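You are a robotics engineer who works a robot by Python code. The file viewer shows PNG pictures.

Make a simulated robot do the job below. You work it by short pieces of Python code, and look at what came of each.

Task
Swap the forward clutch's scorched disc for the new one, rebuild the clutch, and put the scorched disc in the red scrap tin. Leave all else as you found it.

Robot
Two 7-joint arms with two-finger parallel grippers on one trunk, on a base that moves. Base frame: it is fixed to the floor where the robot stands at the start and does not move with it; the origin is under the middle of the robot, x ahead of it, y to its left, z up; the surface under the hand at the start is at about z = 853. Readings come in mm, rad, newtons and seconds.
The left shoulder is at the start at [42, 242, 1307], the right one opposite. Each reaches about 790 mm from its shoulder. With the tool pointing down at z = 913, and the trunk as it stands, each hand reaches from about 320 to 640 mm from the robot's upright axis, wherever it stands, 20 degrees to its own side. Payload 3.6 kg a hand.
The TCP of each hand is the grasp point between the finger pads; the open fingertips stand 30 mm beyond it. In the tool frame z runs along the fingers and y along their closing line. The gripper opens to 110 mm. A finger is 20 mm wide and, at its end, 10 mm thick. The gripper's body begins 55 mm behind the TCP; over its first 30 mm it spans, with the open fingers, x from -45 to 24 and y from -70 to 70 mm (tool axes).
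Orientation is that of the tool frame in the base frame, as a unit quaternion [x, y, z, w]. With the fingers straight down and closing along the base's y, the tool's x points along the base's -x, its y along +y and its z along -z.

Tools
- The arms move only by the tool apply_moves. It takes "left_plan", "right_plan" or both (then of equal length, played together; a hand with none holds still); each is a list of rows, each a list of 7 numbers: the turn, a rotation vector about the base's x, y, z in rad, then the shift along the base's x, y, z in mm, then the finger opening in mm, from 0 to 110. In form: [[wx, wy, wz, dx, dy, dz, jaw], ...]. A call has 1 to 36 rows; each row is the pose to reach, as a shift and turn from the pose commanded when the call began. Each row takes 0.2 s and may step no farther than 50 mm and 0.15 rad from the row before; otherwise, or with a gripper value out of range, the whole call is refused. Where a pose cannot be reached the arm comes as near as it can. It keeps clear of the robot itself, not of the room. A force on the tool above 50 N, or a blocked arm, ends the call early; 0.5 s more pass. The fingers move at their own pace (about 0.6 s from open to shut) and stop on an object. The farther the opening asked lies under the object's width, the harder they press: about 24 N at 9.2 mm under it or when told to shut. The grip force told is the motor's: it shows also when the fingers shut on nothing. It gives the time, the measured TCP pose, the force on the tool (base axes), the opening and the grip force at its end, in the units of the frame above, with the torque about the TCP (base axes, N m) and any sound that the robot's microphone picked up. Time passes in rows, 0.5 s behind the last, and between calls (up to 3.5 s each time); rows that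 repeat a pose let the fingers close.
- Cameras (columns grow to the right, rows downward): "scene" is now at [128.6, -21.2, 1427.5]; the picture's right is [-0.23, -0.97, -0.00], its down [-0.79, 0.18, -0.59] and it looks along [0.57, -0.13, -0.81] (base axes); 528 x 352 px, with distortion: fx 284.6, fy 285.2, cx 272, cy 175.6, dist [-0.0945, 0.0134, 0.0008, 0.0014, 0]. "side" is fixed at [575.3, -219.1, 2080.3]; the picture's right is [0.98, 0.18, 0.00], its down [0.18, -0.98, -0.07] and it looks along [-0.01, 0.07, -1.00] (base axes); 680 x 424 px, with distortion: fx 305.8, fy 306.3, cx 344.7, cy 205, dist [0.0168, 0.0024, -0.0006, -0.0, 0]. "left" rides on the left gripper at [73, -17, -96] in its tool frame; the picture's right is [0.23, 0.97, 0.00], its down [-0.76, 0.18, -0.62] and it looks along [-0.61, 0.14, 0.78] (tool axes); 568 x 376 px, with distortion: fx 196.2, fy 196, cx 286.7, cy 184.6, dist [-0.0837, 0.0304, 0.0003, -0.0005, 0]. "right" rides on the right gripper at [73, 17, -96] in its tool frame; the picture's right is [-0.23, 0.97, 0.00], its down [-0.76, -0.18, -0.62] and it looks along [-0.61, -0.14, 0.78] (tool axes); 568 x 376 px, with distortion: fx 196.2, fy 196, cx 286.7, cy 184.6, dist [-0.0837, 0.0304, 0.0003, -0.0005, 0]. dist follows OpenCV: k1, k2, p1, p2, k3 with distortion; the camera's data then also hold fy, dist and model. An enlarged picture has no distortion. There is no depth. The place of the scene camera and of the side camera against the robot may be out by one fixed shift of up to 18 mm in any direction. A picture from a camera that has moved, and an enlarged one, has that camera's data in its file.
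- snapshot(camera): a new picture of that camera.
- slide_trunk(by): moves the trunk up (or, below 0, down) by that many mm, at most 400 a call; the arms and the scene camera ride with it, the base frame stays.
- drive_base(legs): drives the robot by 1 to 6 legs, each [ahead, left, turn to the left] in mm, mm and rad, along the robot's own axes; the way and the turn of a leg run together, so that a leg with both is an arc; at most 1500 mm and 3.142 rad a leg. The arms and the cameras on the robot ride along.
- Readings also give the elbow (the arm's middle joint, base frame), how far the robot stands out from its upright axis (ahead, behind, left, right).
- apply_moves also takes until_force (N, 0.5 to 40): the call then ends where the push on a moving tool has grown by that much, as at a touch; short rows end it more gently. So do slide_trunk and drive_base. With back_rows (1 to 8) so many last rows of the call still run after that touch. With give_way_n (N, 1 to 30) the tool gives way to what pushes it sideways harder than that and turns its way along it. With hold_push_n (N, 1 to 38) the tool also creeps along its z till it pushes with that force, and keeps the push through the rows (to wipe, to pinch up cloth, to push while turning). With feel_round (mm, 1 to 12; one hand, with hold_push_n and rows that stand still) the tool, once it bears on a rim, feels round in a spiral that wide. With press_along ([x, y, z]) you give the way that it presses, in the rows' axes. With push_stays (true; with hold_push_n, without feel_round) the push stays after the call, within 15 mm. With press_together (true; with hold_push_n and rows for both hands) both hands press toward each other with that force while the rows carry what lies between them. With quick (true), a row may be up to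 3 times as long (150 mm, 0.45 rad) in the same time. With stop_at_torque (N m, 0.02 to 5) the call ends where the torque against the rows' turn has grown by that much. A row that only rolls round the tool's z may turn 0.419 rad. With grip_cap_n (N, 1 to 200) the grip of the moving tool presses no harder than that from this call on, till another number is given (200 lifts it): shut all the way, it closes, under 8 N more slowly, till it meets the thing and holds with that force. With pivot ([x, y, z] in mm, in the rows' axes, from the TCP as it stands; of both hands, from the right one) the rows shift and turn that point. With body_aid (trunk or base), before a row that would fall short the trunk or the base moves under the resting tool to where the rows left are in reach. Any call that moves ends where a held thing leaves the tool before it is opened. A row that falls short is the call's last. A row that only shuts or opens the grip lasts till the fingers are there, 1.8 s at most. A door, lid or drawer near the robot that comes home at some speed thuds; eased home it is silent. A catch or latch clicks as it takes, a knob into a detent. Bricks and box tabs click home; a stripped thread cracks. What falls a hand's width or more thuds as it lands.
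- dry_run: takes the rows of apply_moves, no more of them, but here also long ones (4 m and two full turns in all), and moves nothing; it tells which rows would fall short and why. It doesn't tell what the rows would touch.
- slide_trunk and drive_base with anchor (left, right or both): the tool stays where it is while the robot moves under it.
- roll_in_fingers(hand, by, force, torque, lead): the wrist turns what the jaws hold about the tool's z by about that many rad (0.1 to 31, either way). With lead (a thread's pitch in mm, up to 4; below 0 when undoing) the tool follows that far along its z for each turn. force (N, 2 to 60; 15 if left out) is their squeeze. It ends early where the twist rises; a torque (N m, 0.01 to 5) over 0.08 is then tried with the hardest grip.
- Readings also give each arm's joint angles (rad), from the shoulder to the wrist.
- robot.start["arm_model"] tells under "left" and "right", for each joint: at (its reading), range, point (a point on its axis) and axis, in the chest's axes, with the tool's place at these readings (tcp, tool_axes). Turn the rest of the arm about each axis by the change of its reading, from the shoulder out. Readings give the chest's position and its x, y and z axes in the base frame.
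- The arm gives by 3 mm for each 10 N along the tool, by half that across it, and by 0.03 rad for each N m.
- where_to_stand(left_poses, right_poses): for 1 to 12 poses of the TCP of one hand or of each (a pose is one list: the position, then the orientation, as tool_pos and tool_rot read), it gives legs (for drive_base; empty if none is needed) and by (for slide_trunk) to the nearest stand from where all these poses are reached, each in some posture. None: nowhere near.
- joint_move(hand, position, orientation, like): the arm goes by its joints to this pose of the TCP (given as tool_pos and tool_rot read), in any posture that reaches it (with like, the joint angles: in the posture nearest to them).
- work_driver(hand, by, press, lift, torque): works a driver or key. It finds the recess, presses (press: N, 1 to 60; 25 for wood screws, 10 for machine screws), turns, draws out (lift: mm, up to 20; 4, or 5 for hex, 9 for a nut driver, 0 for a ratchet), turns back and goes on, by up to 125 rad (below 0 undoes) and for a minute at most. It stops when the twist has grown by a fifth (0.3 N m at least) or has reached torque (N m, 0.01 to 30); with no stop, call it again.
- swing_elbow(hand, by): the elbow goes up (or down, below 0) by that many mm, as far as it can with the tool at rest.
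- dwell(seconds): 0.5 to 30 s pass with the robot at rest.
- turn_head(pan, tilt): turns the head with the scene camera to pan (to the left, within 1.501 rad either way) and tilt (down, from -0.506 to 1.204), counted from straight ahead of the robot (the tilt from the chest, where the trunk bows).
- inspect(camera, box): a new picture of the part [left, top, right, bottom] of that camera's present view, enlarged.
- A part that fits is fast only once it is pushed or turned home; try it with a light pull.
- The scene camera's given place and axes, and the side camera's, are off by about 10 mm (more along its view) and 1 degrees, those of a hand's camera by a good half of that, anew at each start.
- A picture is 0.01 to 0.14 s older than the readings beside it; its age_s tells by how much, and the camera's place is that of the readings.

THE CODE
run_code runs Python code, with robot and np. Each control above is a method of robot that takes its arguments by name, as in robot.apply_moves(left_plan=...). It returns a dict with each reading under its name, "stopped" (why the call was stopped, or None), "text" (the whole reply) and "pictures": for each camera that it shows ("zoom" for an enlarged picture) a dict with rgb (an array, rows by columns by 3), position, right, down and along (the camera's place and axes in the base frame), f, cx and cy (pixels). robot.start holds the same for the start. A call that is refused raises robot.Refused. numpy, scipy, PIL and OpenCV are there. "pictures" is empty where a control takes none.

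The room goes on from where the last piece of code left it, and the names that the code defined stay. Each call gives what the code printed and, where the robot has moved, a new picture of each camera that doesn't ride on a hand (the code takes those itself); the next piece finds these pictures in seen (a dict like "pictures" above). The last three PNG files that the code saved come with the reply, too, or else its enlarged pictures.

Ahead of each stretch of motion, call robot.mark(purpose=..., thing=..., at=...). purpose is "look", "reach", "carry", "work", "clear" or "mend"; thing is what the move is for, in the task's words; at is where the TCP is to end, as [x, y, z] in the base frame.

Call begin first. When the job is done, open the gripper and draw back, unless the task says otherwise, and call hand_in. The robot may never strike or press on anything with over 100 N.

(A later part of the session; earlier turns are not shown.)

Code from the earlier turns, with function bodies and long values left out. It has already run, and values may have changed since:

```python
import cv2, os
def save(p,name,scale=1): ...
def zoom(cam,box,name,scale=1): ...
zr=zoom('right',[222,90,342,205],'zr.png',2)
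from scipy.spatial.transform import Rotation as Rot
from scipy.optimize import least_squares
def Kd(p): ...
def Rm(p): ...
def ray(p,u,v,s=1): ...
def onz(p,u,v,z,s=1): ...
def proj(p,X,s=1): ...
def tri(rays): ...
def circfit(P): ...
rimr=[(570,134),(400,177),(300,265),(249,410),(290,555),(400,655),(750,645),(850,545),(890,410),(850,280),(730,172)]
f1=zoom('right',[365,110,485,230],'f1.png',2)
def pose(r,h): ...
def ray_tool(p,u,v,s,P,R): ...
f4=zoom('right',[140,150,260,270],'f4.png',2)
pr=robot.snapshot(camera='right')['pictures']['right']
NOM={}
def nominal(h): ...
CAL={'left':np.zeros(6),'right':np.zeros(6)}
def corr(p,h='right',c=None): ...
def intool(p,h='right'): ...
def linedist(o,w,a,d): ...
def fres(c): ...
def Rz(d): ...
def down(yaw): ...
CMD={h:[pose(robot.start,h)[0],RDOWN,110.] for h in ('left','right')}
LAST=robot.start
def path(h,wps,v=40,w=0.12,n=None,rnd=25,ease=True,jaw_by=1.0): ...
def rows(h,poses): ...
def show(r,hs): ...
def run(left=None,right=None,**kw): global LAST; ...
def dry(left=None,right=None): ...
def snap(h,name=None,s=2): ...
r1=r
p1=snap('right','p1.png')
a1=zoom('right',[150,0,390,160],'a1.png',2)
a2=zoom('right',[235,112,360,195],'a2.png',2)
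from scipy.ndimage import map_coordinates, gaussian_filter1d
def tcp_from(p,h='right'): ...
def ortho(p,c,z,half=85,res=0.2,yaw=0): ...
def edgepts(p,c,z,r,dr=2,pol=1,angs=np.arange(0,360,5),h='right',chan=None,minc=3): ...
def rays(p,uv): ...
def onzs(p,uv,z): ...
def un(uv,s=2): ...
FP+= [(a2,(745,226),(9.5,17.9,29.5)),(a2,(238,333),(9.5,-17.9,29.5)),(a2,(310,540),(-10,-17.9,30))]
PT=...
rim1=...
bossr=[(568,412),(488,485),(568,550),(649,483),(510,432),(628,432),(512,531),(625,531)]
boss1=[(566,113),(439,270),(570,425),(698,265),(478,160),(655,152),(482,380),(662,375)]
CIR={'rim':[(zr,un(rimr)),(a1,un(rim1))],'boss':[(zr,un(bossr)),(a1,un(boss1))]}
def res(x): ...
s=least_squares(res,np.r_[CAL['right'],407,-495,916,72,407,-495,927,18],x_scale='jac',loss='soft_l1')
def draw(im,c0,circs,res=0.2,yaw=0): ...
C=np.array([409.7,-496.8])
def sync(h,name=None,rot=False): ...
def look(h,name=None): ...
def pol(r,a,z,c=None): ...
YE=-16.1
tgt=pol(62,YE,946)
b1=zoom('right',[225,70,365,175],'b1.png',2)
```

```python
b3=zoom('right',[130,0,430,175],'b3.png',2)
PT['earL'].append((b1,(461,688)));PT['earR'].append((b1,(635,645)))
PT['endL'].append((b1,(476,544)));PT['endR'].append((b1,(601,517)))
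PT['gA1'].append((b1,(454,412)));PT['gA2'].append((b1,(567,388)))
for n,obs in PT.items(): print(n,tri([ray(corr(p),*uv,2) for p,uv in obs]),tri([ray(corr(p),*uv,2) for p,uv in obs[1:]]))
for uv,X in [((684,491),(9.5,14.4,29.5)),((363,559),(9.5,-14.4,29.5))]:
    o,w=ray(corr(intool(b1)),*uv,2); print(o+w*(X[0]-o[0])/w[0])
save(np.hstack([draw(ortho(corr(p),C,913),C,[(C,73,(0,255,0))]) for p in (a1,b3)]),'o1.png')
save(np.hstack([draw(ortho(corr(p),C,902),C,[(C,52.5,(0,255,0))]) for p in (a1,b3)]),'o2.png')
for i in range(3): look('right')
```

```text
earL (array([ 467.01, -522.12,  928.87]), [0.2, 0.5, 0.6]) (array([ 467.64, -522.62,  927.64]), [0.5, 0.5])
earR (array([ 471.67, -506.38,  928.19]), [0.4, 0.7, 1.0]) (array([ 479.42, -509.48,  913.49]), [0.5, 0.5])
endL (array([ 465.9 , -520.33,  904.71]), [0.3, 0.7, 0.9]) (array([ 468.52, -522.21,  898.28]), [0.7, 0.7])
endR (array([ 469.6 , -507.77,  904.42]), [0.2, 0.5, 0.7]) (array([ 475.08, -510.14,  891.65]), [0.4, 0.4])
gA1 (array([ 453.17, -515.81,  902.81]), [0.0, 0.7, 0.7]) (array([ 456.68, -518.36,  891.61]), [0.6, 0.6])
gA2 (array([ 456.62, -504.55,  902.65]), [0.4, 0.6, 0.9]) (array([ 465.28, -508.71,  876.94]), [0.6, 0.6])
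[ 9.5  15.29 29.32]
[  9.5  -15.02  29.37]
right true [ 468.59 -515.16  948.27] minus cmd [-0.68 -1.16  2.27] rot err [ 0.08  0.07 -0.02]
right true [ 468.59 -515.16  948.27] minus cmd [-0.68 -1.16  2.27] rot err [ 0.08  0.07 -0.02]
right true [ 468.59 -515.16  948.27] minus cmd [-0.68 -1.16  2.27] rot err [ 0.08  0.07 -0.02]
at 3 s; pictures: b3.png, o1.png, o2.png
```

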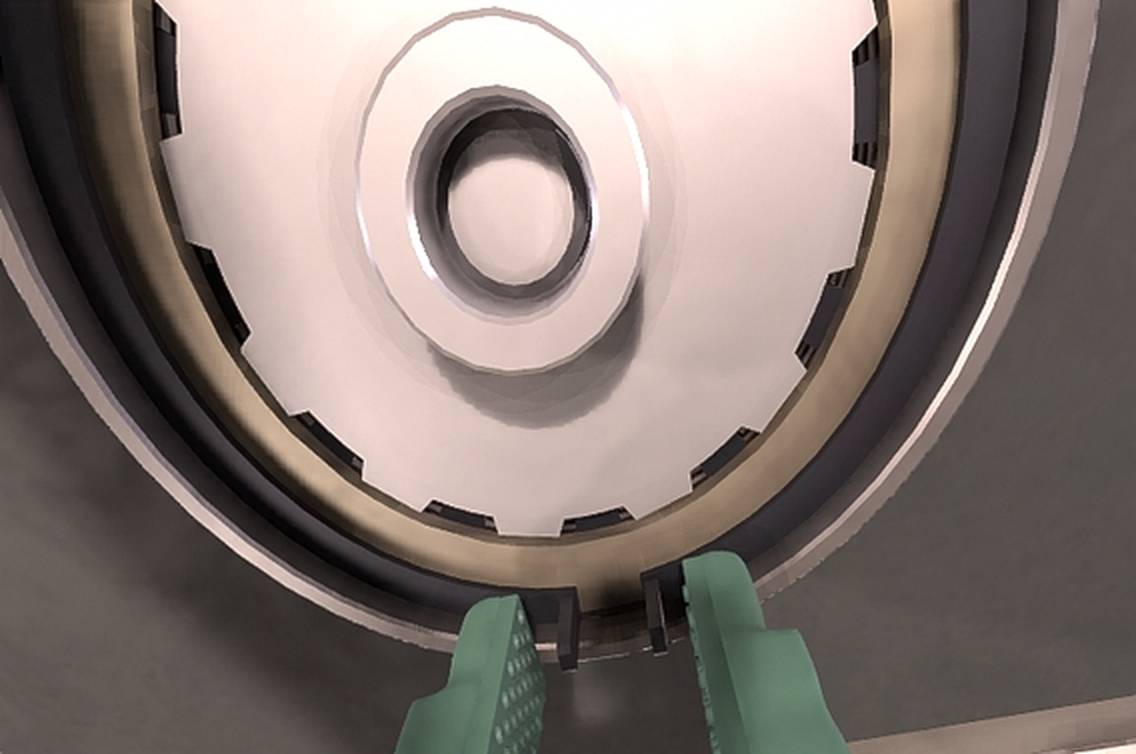

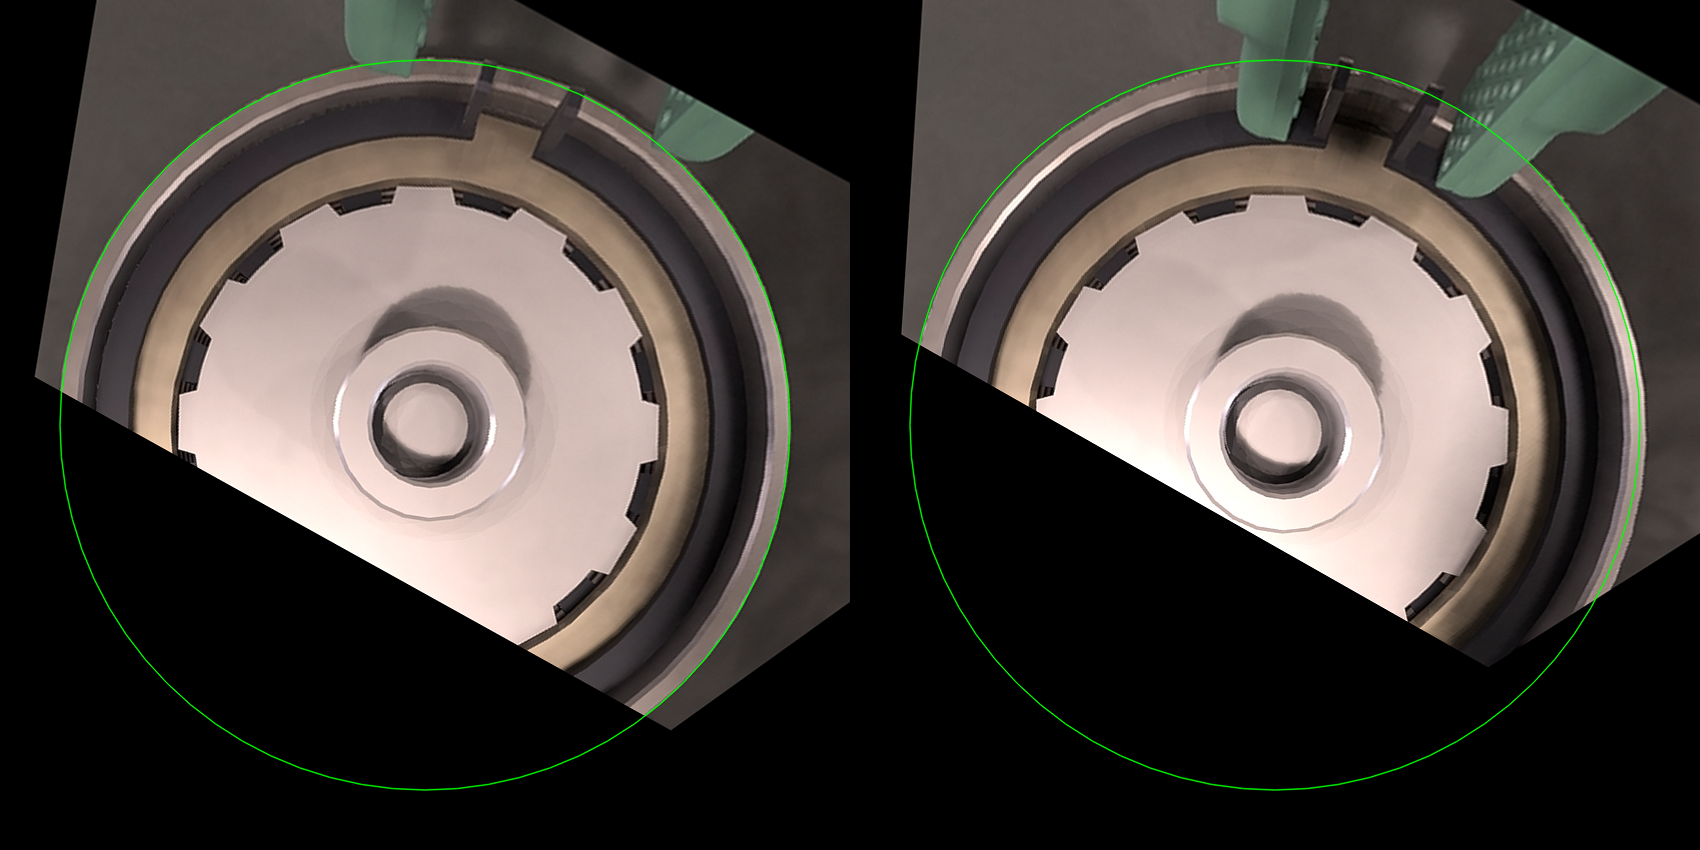

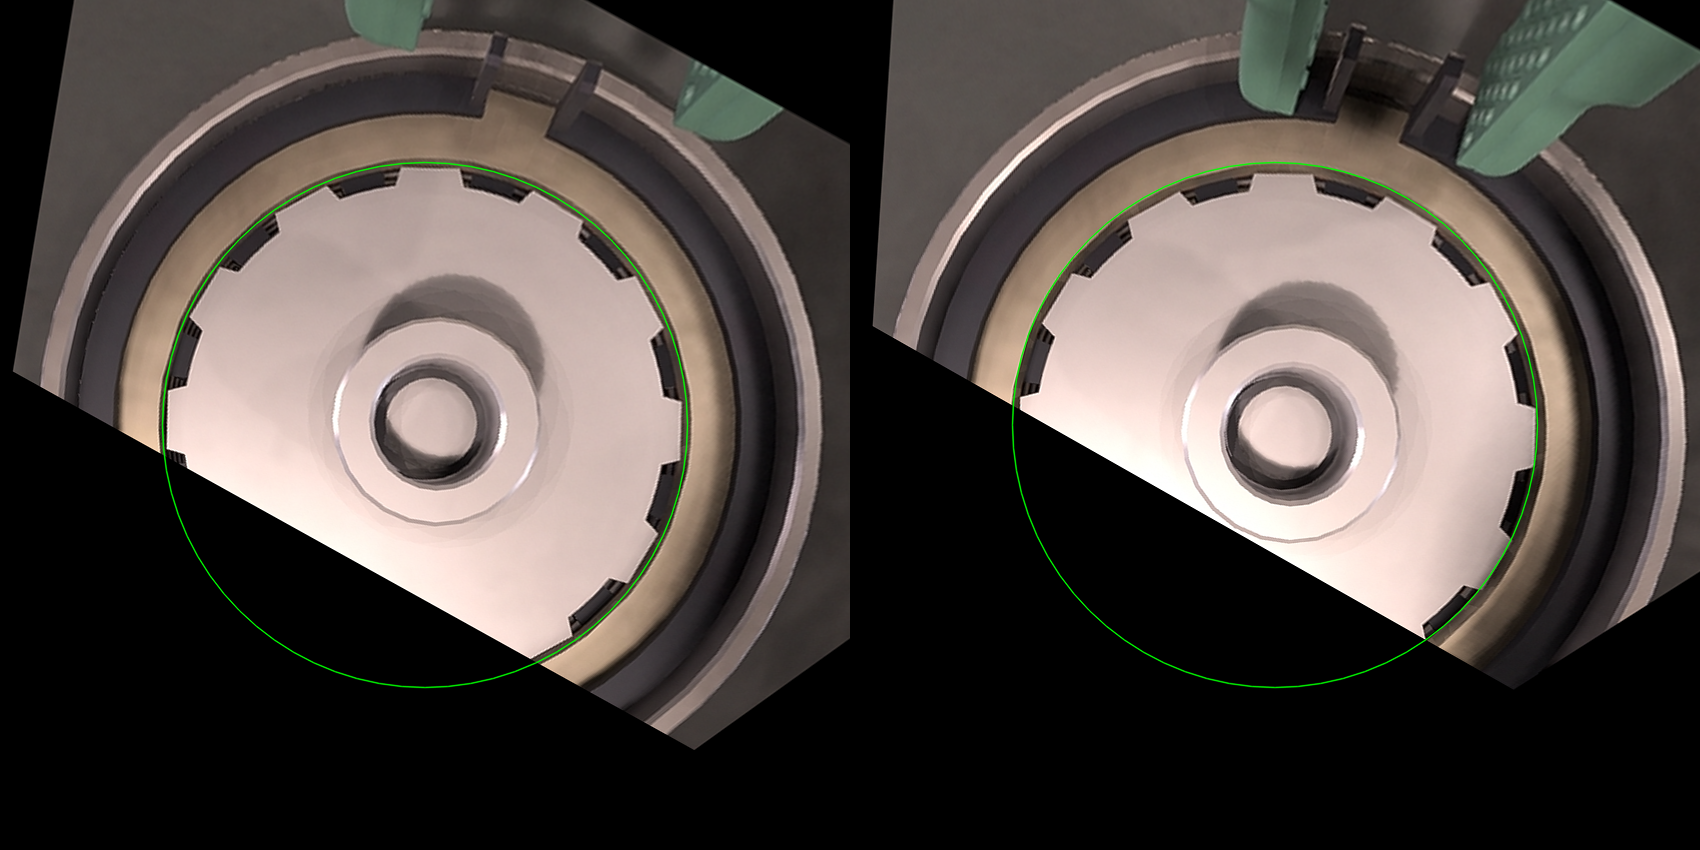

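```python
FPn=[(f1,(258,106),1,1,109.9),(f1,(246,268),-1,1,109.9),(f4,(648,60),1,-1,109.9),(f4,(719,188),-1,-1,109.9),
     (a2,(745,226),1,1,35.8),(a2,(238,333),1,-1,35.8),(a2,(310,540),-1,-1,35.8),(b1,(684,491),1,1,28.9),(b1,(363,559),1,-1,28.9)]
FLn=[(f1,(757,640),1,1,109.9),(f1,(552,703),-1,1,109.9),(f4,(295,655),1,-1,109.9),(f4,(520,638),-1,-1,109.9),(a2,(163,750),1,-1,35.8),(a2,(285,750),-1,-1,35.8)]
def fres2(c,dl,w_,zt=29.3):
    r=[]
    for p,uv,sx,sy,g in FPn:
        o,w=ray(corr(intool(p),'right',c),*uv,2); d=np.array([sx*w_,sy*(g/2+dl),zt])-o; r+=list((d-w*(d@w))/0.4)
    for p,uv,sx,sy,g in FLn:
        o,w=ray(corr(intool(p),'right',c),*uv,2); r.append(linedist(o,w,np.array([sx*w_,sy*(g/2+dl),0]),np.array([0,0,1.]))/0.4)
    return np.array(r)
s=least_squares(lambda x:np.r_[fres2(x[:6],x[6],x[7]),x[:3]/8,x[3:6]/0.012],np.r_[CAL['right'],0.5,9.5],x_scale='jac')
print(s.x[:3],np.degrees(s.x[3:6]),s.x[6:],s.fun)
print(tri([ray(corr(pr),777,421,2),ray(corr(p1),980,305,2)]),tri([ray(corr(pr),748,433,2),ray(corr(p1),933,339,2)]))
for z in (850,853,856,859): X=onz(corr(zr),572,47,z,2); print(z,np.linalg.norm(X[:2]-C))
b4=zoom('scene',[418,145,452,168],'b4.png',2)
b5=zoom('right',[235,120,355,200],'b5.png',2)
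```

```text
[-3.39 -0.02 11.78] [-0.4   0.04 -0.26] [0.94 9.57] [-0.23 -0.48  0.07 -0.05 -0.27  0.07  0.2  -0.28 -0.06  0.03 -0.35 -0.18 -0.25  0.04 -0.12  0.    0.48  0.13  0.2   0.45  0.25 -0.35  0.16 -0.18 -0.12  0.61
  0.09  0.07 -0.67 -0.07 -0.8   1.77  0.02 -0.42 -0.    1.47 -0.58  0.06 -0.37]
(array([ 654.49, -293.39,  833.38]), [0.1, 0.1]) (array([ 655.32, -331.81,  845.96]), [1.4, 1.4])
850 72.96530206498079
853 73.73477373708786
856 74.5043535800933
859 75.27403827627386
at 3 s; pictures: b4.png, b5.png
```

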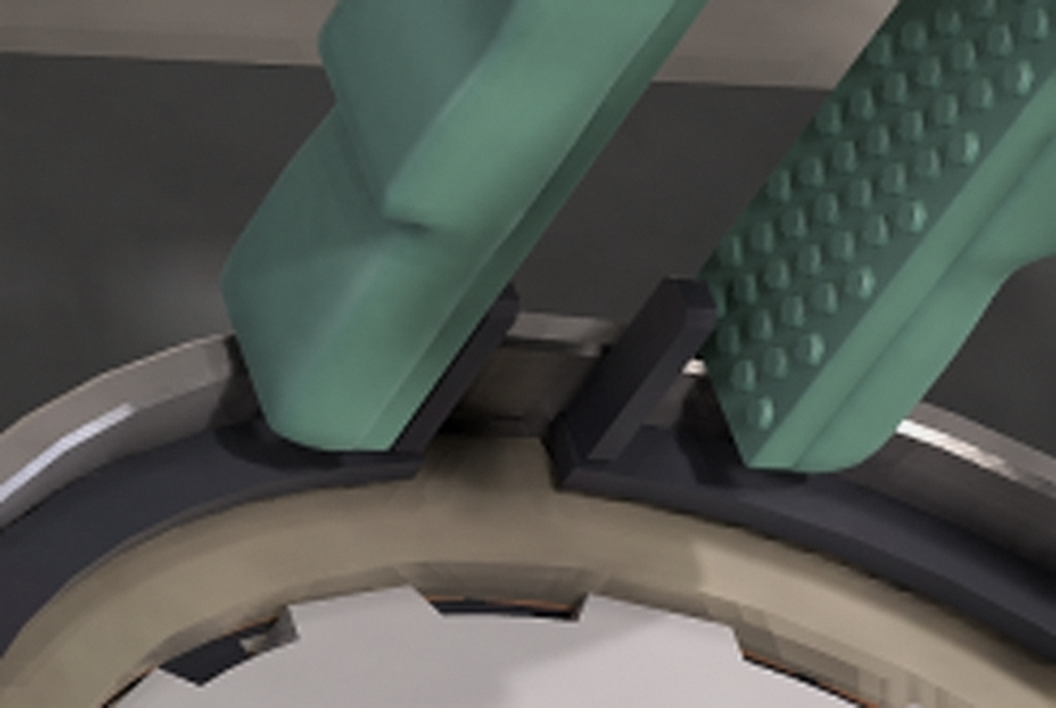

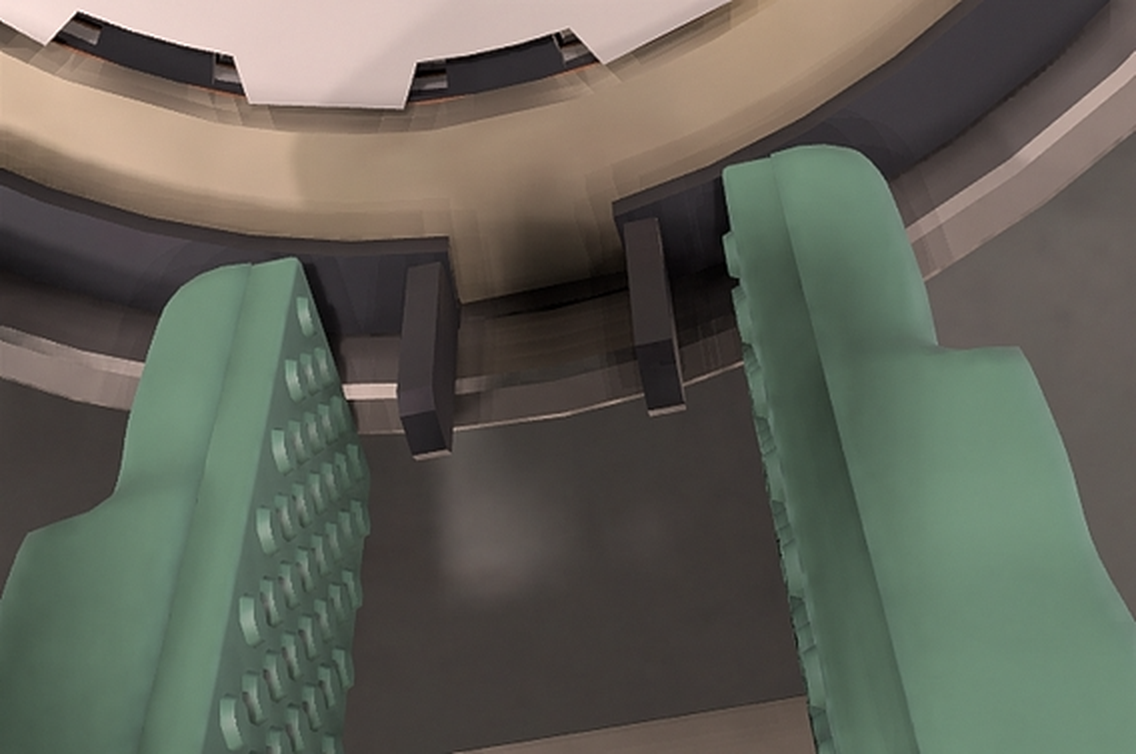

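```python
def shifted(p,d):
    q=dict(p); q['position']=np.array(p['position'])+d; return q
VIEW={id(zr):0,id(pr):0,id(a1):1,id(a2):1,id(p1):1,id(b1):2,id(b3):2,id(b5):2}
# best guess of each view's TCP: mean of camera-derived and reading
D0=[ (np.array(robot.start['right_tool_pos'])-tcp_from(zr)[0])/2,(np.array(r1['right_tool_pos'])-tcp_from(a1)[0])/2,(np.array(LAST['right_tool_pos'])-tcp_from(b1)[0])/2]
print(D0)
rim2=[(5,272),(60,385),(150,503),(260,597),(380,648),(600,657),(790,578),(900,472),(1000,325),(1070,160),(1098,20)]
boss2=[(497,8),(357,190),(505,372),(650,190),(405,50),(590,55),(405,325),(610,315)]
CIR['rim']=CIR['rim'][:2]+[(b3,un(rim2))];CIR['boss']=CIR['boss'][:2]+[(b3,un(boss2))]
def res(x):
    c=x[:6]; d=x[16:25].reshape(3,3); r=[fres2(c,x[14],x[15]),c[:3]/8,c[3:]/0.012,((d-D0)/0.7).ravel()]
    cp=lambda p: shifted(corr(p,'right',c),d[VIEW[id(p)]])
    for k,(n,obs) in enumerate(CIR.items()):
        cx,cy,z,R=x[6+4*k:10+4*k]
        for p,uv in obs:
            X=onzs(cp(p),uv,z); r.append((np.linalg.norm(X[:,:2]-[cx,cy],axis=1)-R)/0.6)
    for n,obs in PT.items():
        rs=[ray(cp(p),*uv,2) for p,uv in obs]; X=tri(rs)[0]
        for o,w in rs: r.append(np.cross(X-o,w)/0.4)
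    r.append((x[6:8]-x[10:12])/0.7)
    r.append([(x[8]-(tcp_from(b1)[0][2]+d[2,2]-30))/1.0])
    return np.concatenate(r)
s=least_squares(res,np.r_[s.x[:6],409,-496,916,72,409,-496,927,18,.9,9.5,np.ravel(D0)],x_scale='jac',loss='soft_l1')
print(s.x[:3],np.degrees(s.x[3:6]),s.x[6:16],s.x[16:].reshape(3,3),s.cost,s.fun[-1])
CAL['right']=s.x[:6]; DV=s.x[16:].reshape(3,3)
cp=lambda p: shifted(corr(p),DV[VIEW[id(p)]])
for n,obs in PT.items(): print(n,tri([ray(cp(p),*uv,2) for p,uv in obs]))
print('tcp now',tcp_from(b1)[0]+DV[2],'tcp1',tcp_from(a1)[0]+DV[1],'tcp0',tcp_from(zr)[0]+DV[0])
```

```text
[array([-0.2 , -0.15,  0.62]), array([-1.13, -0.18,  0.06]), array([0.5 , 0.58, 0.67])]
[-3.25  0.22 11.53] [-0.3  -0.02 -0.18] [ 407.02 -496.28  918.31   72.54  406.91 -496.12  928.15   17.92    1.02    9.59] [[ 0.03 -1.27  0.76]
 [-1.22  0.02  0.51]
 [ 0.36  1.07 -0.08]] 41.0749964768833 0.12674308442694837
earL (array([ 464.91, -520.97,  932.35]), [0.1, 0.2, 0.3])
earR (array([ 468.98, -505.12,  932.49]), [0.1, 0.2, 0.3])
endL (array([ 463.82, -519.06,  908.17]), [0.0, 0.0, 0.0])
endR (array([ 467.17, -506.42,  908.43]), [0.1, 0.1, 0.2])
gA1 (array([ 451.11, -514.63,  906.3 ]), [0.3, 0.1, 0.3])
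gA2 (array([ 454.35, -503.34,  906.5 ]), [0.1, 0.1, 0.1])
tcp now [ 468.96 -514.09  948.18] tcp1 [ 462.04 -510.33  984.29] tcp0 [ 328.54 -466.77 1077.31]
at 3 s; pictures: none, as the robot has not moved
```

```python
C=np.array([407.0,-496.2]); YE=-15.8
robot.mark(purpose='work',thing="snap ring's ears",at=list(pol(60.3,YE,949.5)))
Rr=down(YE)
pl=[(pol(62.3,YE,949.5),Rr,22),(pol(62.0,YE,949.5),Rr,14),(pol(61.2,YE,949.5),Rr,6),(pol(60.3,YE,949.5),Rr,0),(pol(60.3,YE,949.5),Rr,0)]
r=run(right=pl)
look('right')
c1=zoom('right',[130,0,430,175],'c1.png',2)
c2=zoom('scene',[398,140,482,215],'c2.png',2)
c3=zoom('side',[262,265,315,318],'c3.png',2)
```

```text
right t 4.7 pos [ 469.3 -513.5  949.8] cmd [ 465.02 -512.62  949.5 ] rot err [-0.06 -0.45  0.06] F [9.8, -2.2, 0.2] M [-0.04, -0.2, 0.01] gap 18.1 23.5
stopped: None ["right joints allow a turn about the tool's z of: [2.094, -3.84]"]
right true [ 468.28 -513.53  948.72] minus cmd [ 3.26 -0.91 -0.78] rot err [ 0.02 -0.46  0.15]
at 5 s; pictures: scene, side, c1.png, c2.png, c3.png
```

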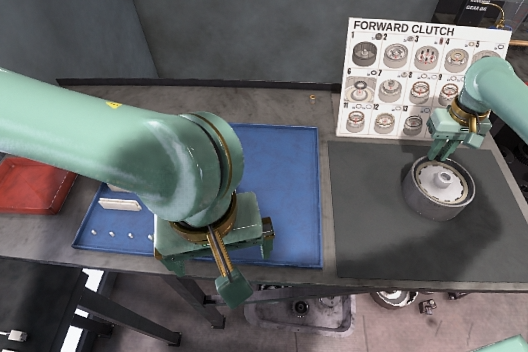

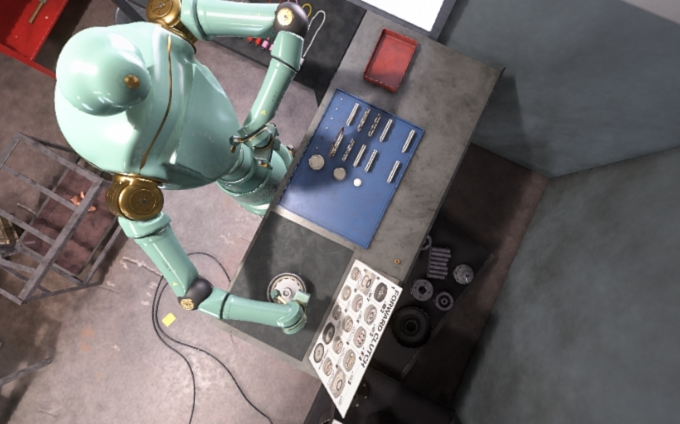

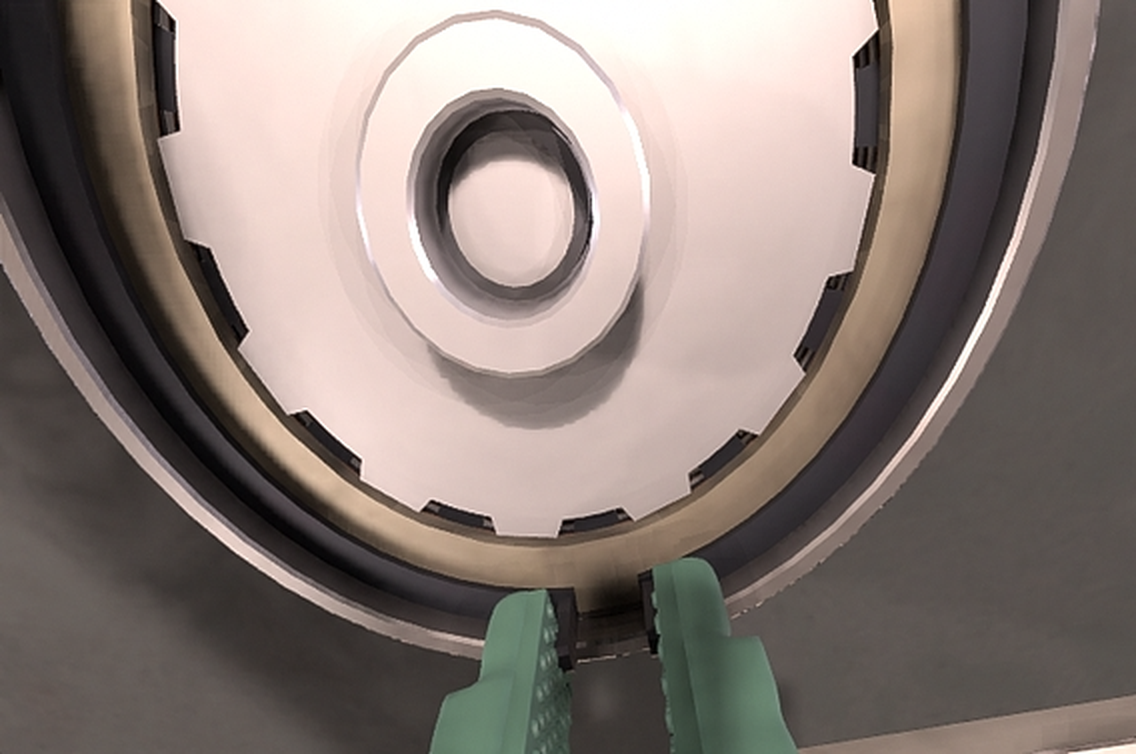

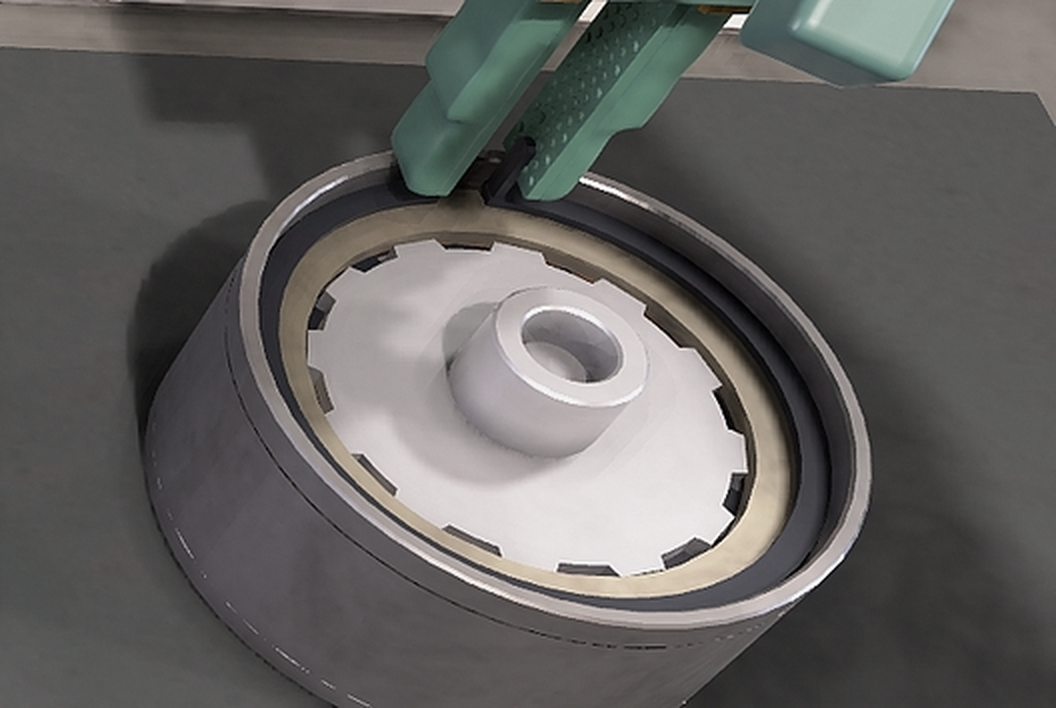

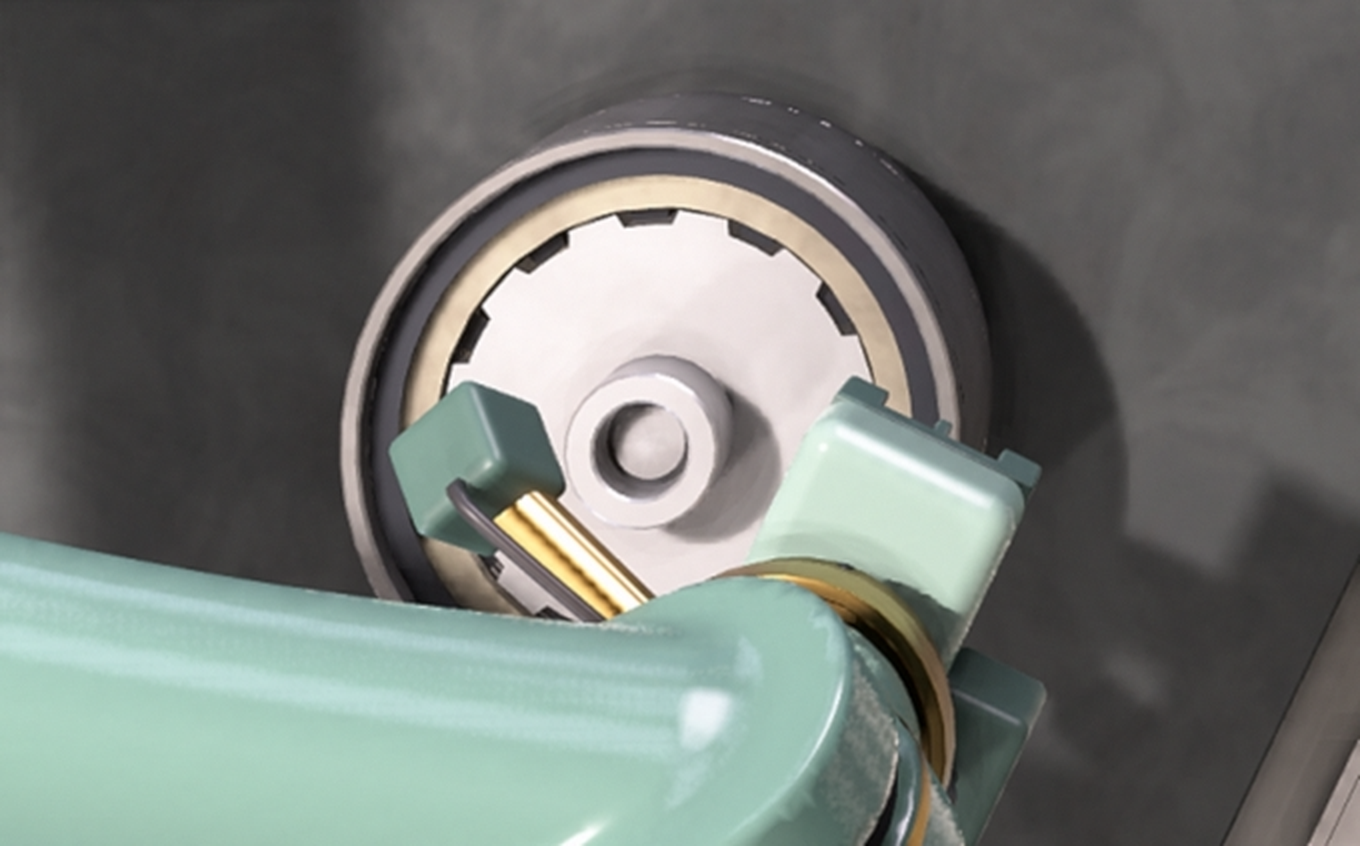

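```python
robot.mark(purpose='work',thing="snap ring's ears",at=list(pol(64.0,YE,949.5)))
pl=[(pol(62.5,YE,949.5),Rr,0),(pol(64.0,YE,949.5),Rr,0),(pol(64.0,YE,949.5),Rr,0)]
r=run(right=pl)
look('right')
c4=zoom('right',[235,120,355,200],'c4.png',2)
c5=zoom('scene',[418,145,452,168],'c5.png',2)
```

```text
right t 6.0 pos [ 469.4 -513.5  949.8] cmd [ 468.58 -513.63  949.5 ] rot err [-0.13 -0.1   0.06] F [0.3, -0.5, -5.1] M [-0.11, -0.14, 0.03] gap 18.1 24.5
stopped: None ["right joints allow a turn about the tool's z of: [2.094, -3.84]"]
right true [ 467.83 -513.66  948.58] minus cmd [-0.75 -0.03 -0.92] rot err [ 0.05 -0.1   0.08]
at 6 s; pictures: scene, side, c4.png, c5.png
```

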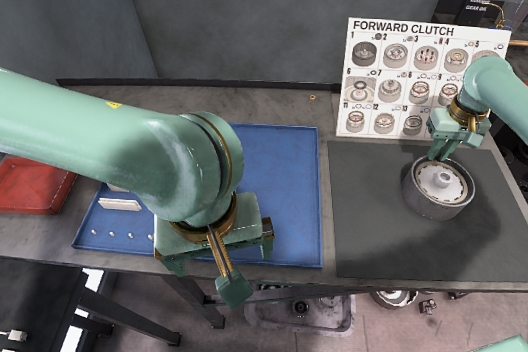

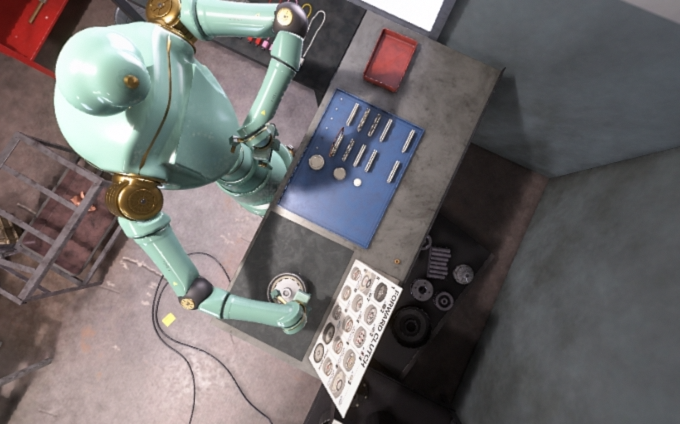

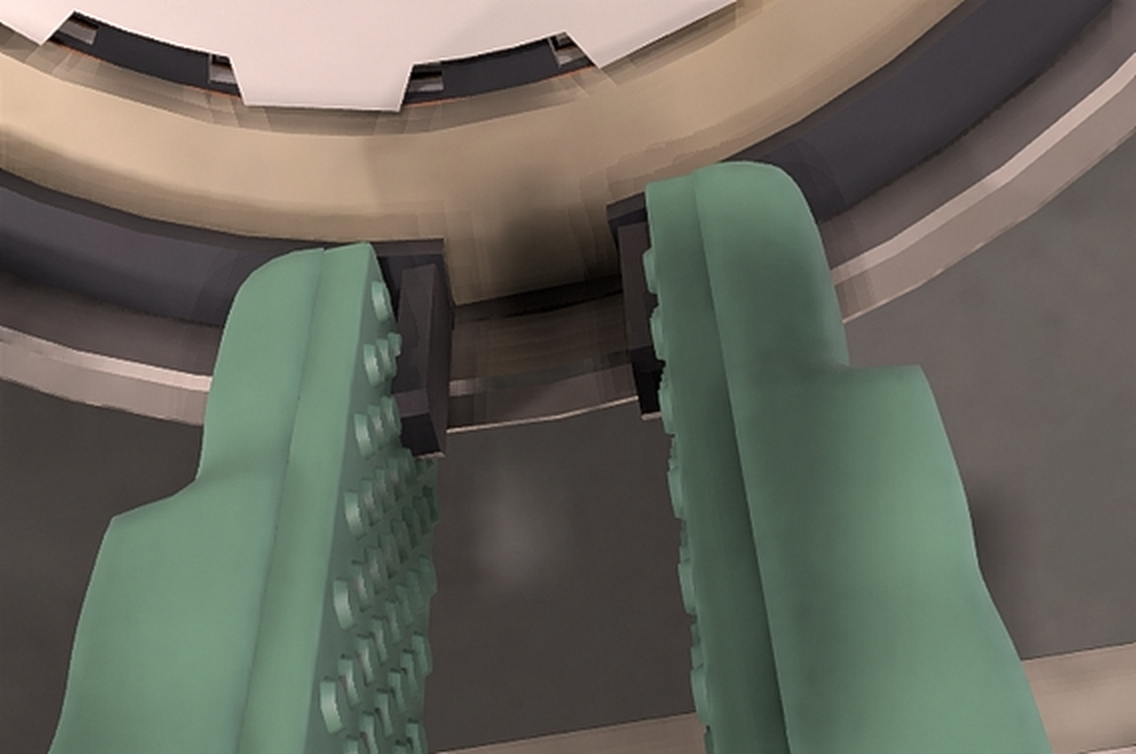

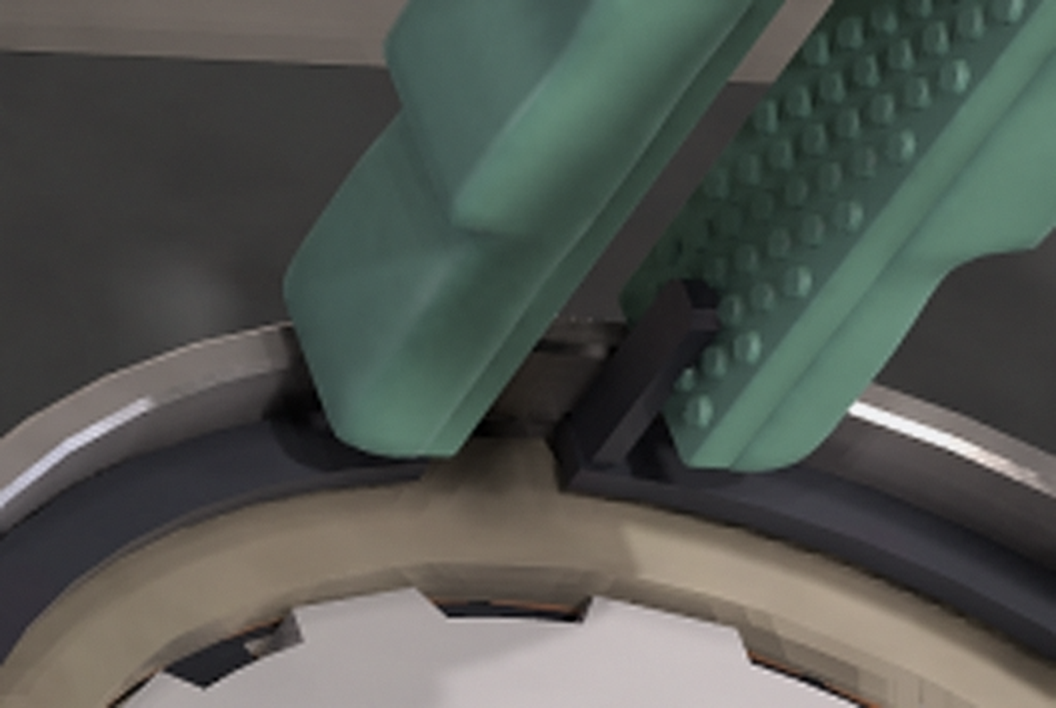

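```python
def track(pa,pb,uv,hw=12,sr=10):
    A=cv2.cvtColor(pa['rgb'],cv2.COLOR_RGB2GRAY).astype('f4');B=cv2.cvtColor(pb['rgb'],cv2.COLOR_RGB2GRAY).astype('f4')
    u,v=[int(round(x/2)) for x in uv]
    T=cv2.resize(A[v-hw:v+hw,u-hw:u+hw],None,fx=8,fy=8,interpolation=cv2.INTER_CUBIC)
    W=cv2.resize(B[v-hw-sr:v+hw+sr,u-hw-sr:u+hw+sr],None,fx=8,fy=8,interpolation=cv2.INTER_CUBIC)
    m=cv2.matchTemplate(W,T,cv2.TM_CCOEFF_NORMED);_,mx,_,l=cv2.minMaxLoc(m)
    return (np.array(l)/8-sr)*2,round(mx,2)
for n,uv in dict(endL=(448,237),endR=(612,203),hubA=(403,108),hubB=(600,62),hubC=(248,104),plate=(465,300)).items(): print(n,track(b5,c4,uv,8,6))
print(LAST['text'])
d1=zoom('right',[262,135,322,175],'d1.png',2)
d2=zoom('scene',[425,98,470,140],'d2.png',2)
d3=zoom('scene',[396,105,432,140],'d3.png',2)
```

```text
endL (array([-5.25,  2.  ]), 0.99)
endR (array([-5.5 ,  3.75]), 0.97)
hubA (array([-4.25,  2.  ]), 0.99)
hubB (array([-4.5,  3.5]), 0.99)
hubC (array([-4.  ,  1.25]), 0.99)
plate (array([-5.75,  1.75]), 0.98)
t: 6.0
left_tool_pos: [286.3, -1.4, 1058.8]
left_tool_rot: [0.0, 1.0, 0.001, -0.001]
left_ft_force: [0.6, 0.4, 0.0]
left_moment: [0.02, -0.02, 0.0]
left_finger_gap: 109.9
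left_finger_force: 0.0
left_joint angles: [1.751, 0.173, -1.868, 2.108, 1.972, -1.515, 2.367]
left_elbow: [354.7, 267.7, 1335.4]
right_tool_pos: [469.4, -513.5, 949.8]
right_tool_rot: [0.137, 0.991, -0.001, 0.001]
right_ft_force: [0.3, -0.5, -5.1]
right_moment: [-0.11, -0.14, 0.03]
right_finger_gap: 18.1
right_finger_force: 24.5
right_joint angles: [0.703, 0.941, -0.572, 1.185, 1.642, -1.859, 0.855]
right_elbow: [177.2, -485.4, 1165.8]
right joints allow a turn about the tool's z of: [2.094, -3.84]
trunk travel left (down, up): [-422.0, 341.0]
robot x, y, heading: [0.5, 0.9, -0.002]
stands out: [525.0, 273.0, 337.0, 574.0]
chest position: [22.8, -1.9, 1308.9]
chest axes: [[0.9981, -0.0001, -0.0617], [0.0001, 1.0, 0.0011], [0.0617, -0.0011, 0.9981]]
head pan, tilt: [-0.229, 0.944]
at 6 s; pictures: d1.png, d2.png, d3.png
```

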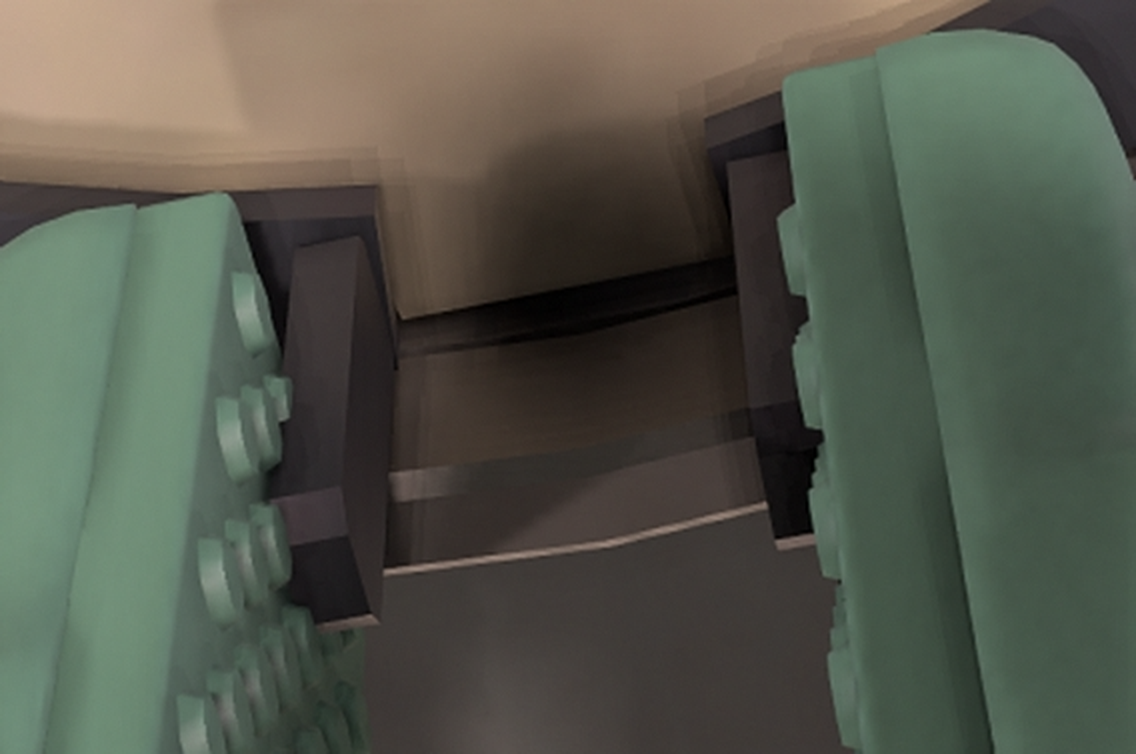

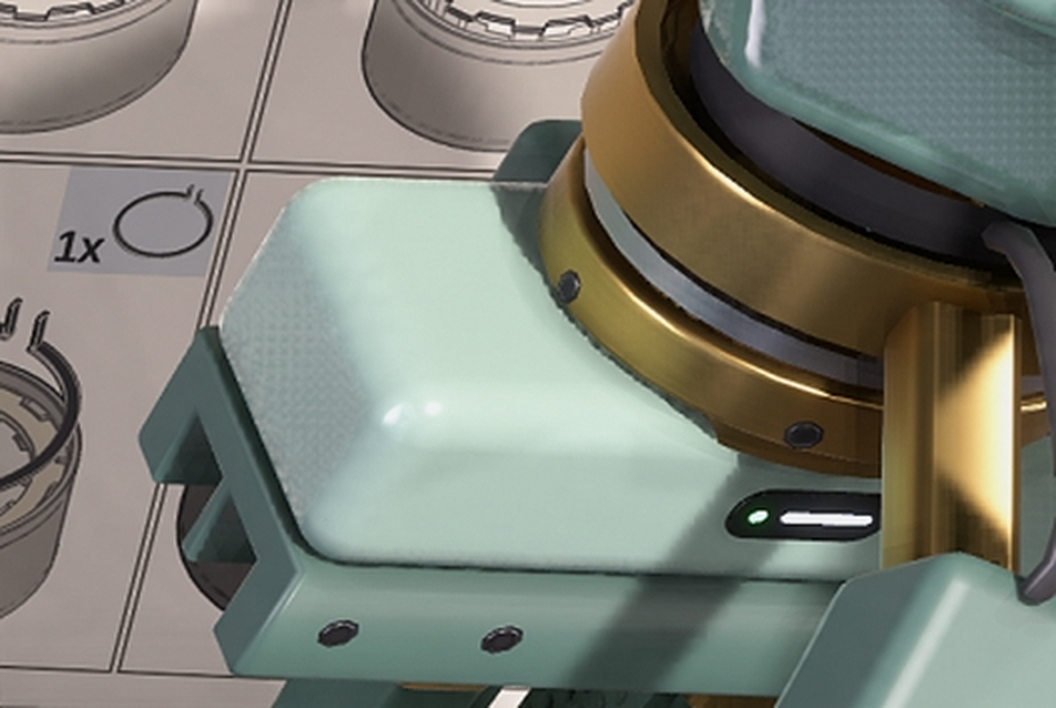

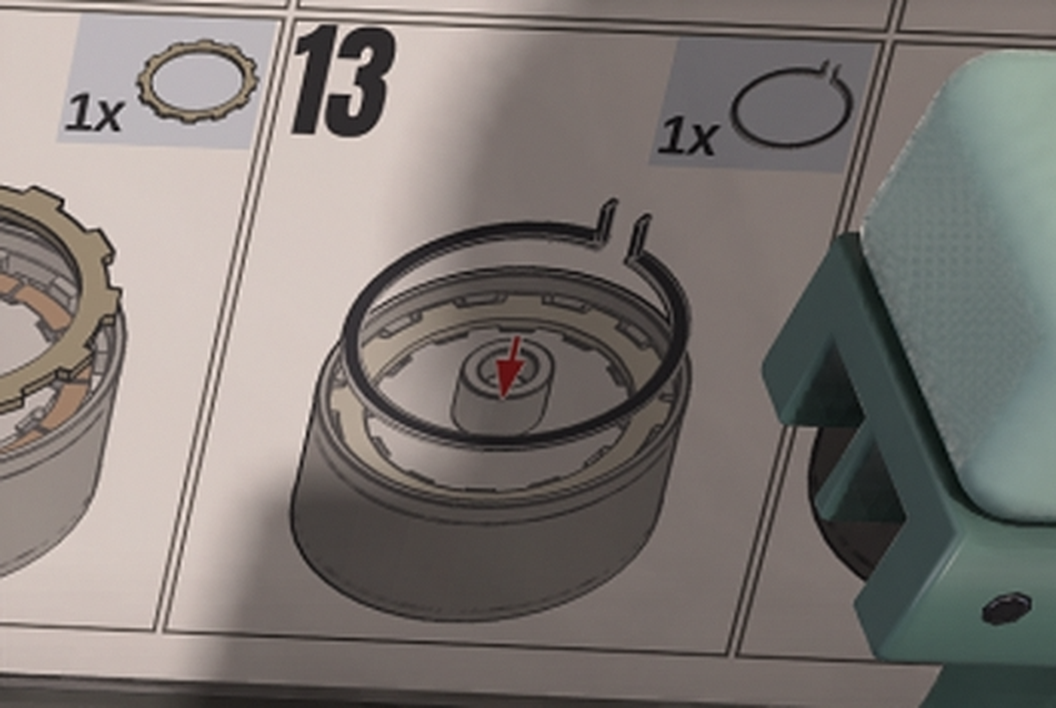

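```python
robot.mark(purpose='work',thing="snap ring",at=list(pol(64.0,YE,961.5)))
pl=[(pol(64.0,YE,949.5+1.5*i),Rr,0) for i in range(1,9)]
r=run(right=pl,until_force=7)
look('right')
c1=zoom('right',[130,0,430,175],'c1.png',2)
c2=zoom('scene',[398,140,482,225],'c2.png',2)
```

```text
right t 8.8 pos [ 467.5 -513.6  963.4] cmd [ 468.58 -513.63  961.5 ] rot err [0.   0.   0.17] F [0.7, 0.0, -0.1] M [-0.01, -0.05, 0.0] gap 18.1 23.9
stopped: None ["right joints allow a turn about the tool's z of: [2.094, -3.84]", 'heard: pop']
right true [ 468.38 -513.03  963.23] minus cmd [-0.21  0.6   1.73] rot err [ 0.09 -0.16  0.14]
at 9 s; pictures: scene, side, c1.png, c2.png
```

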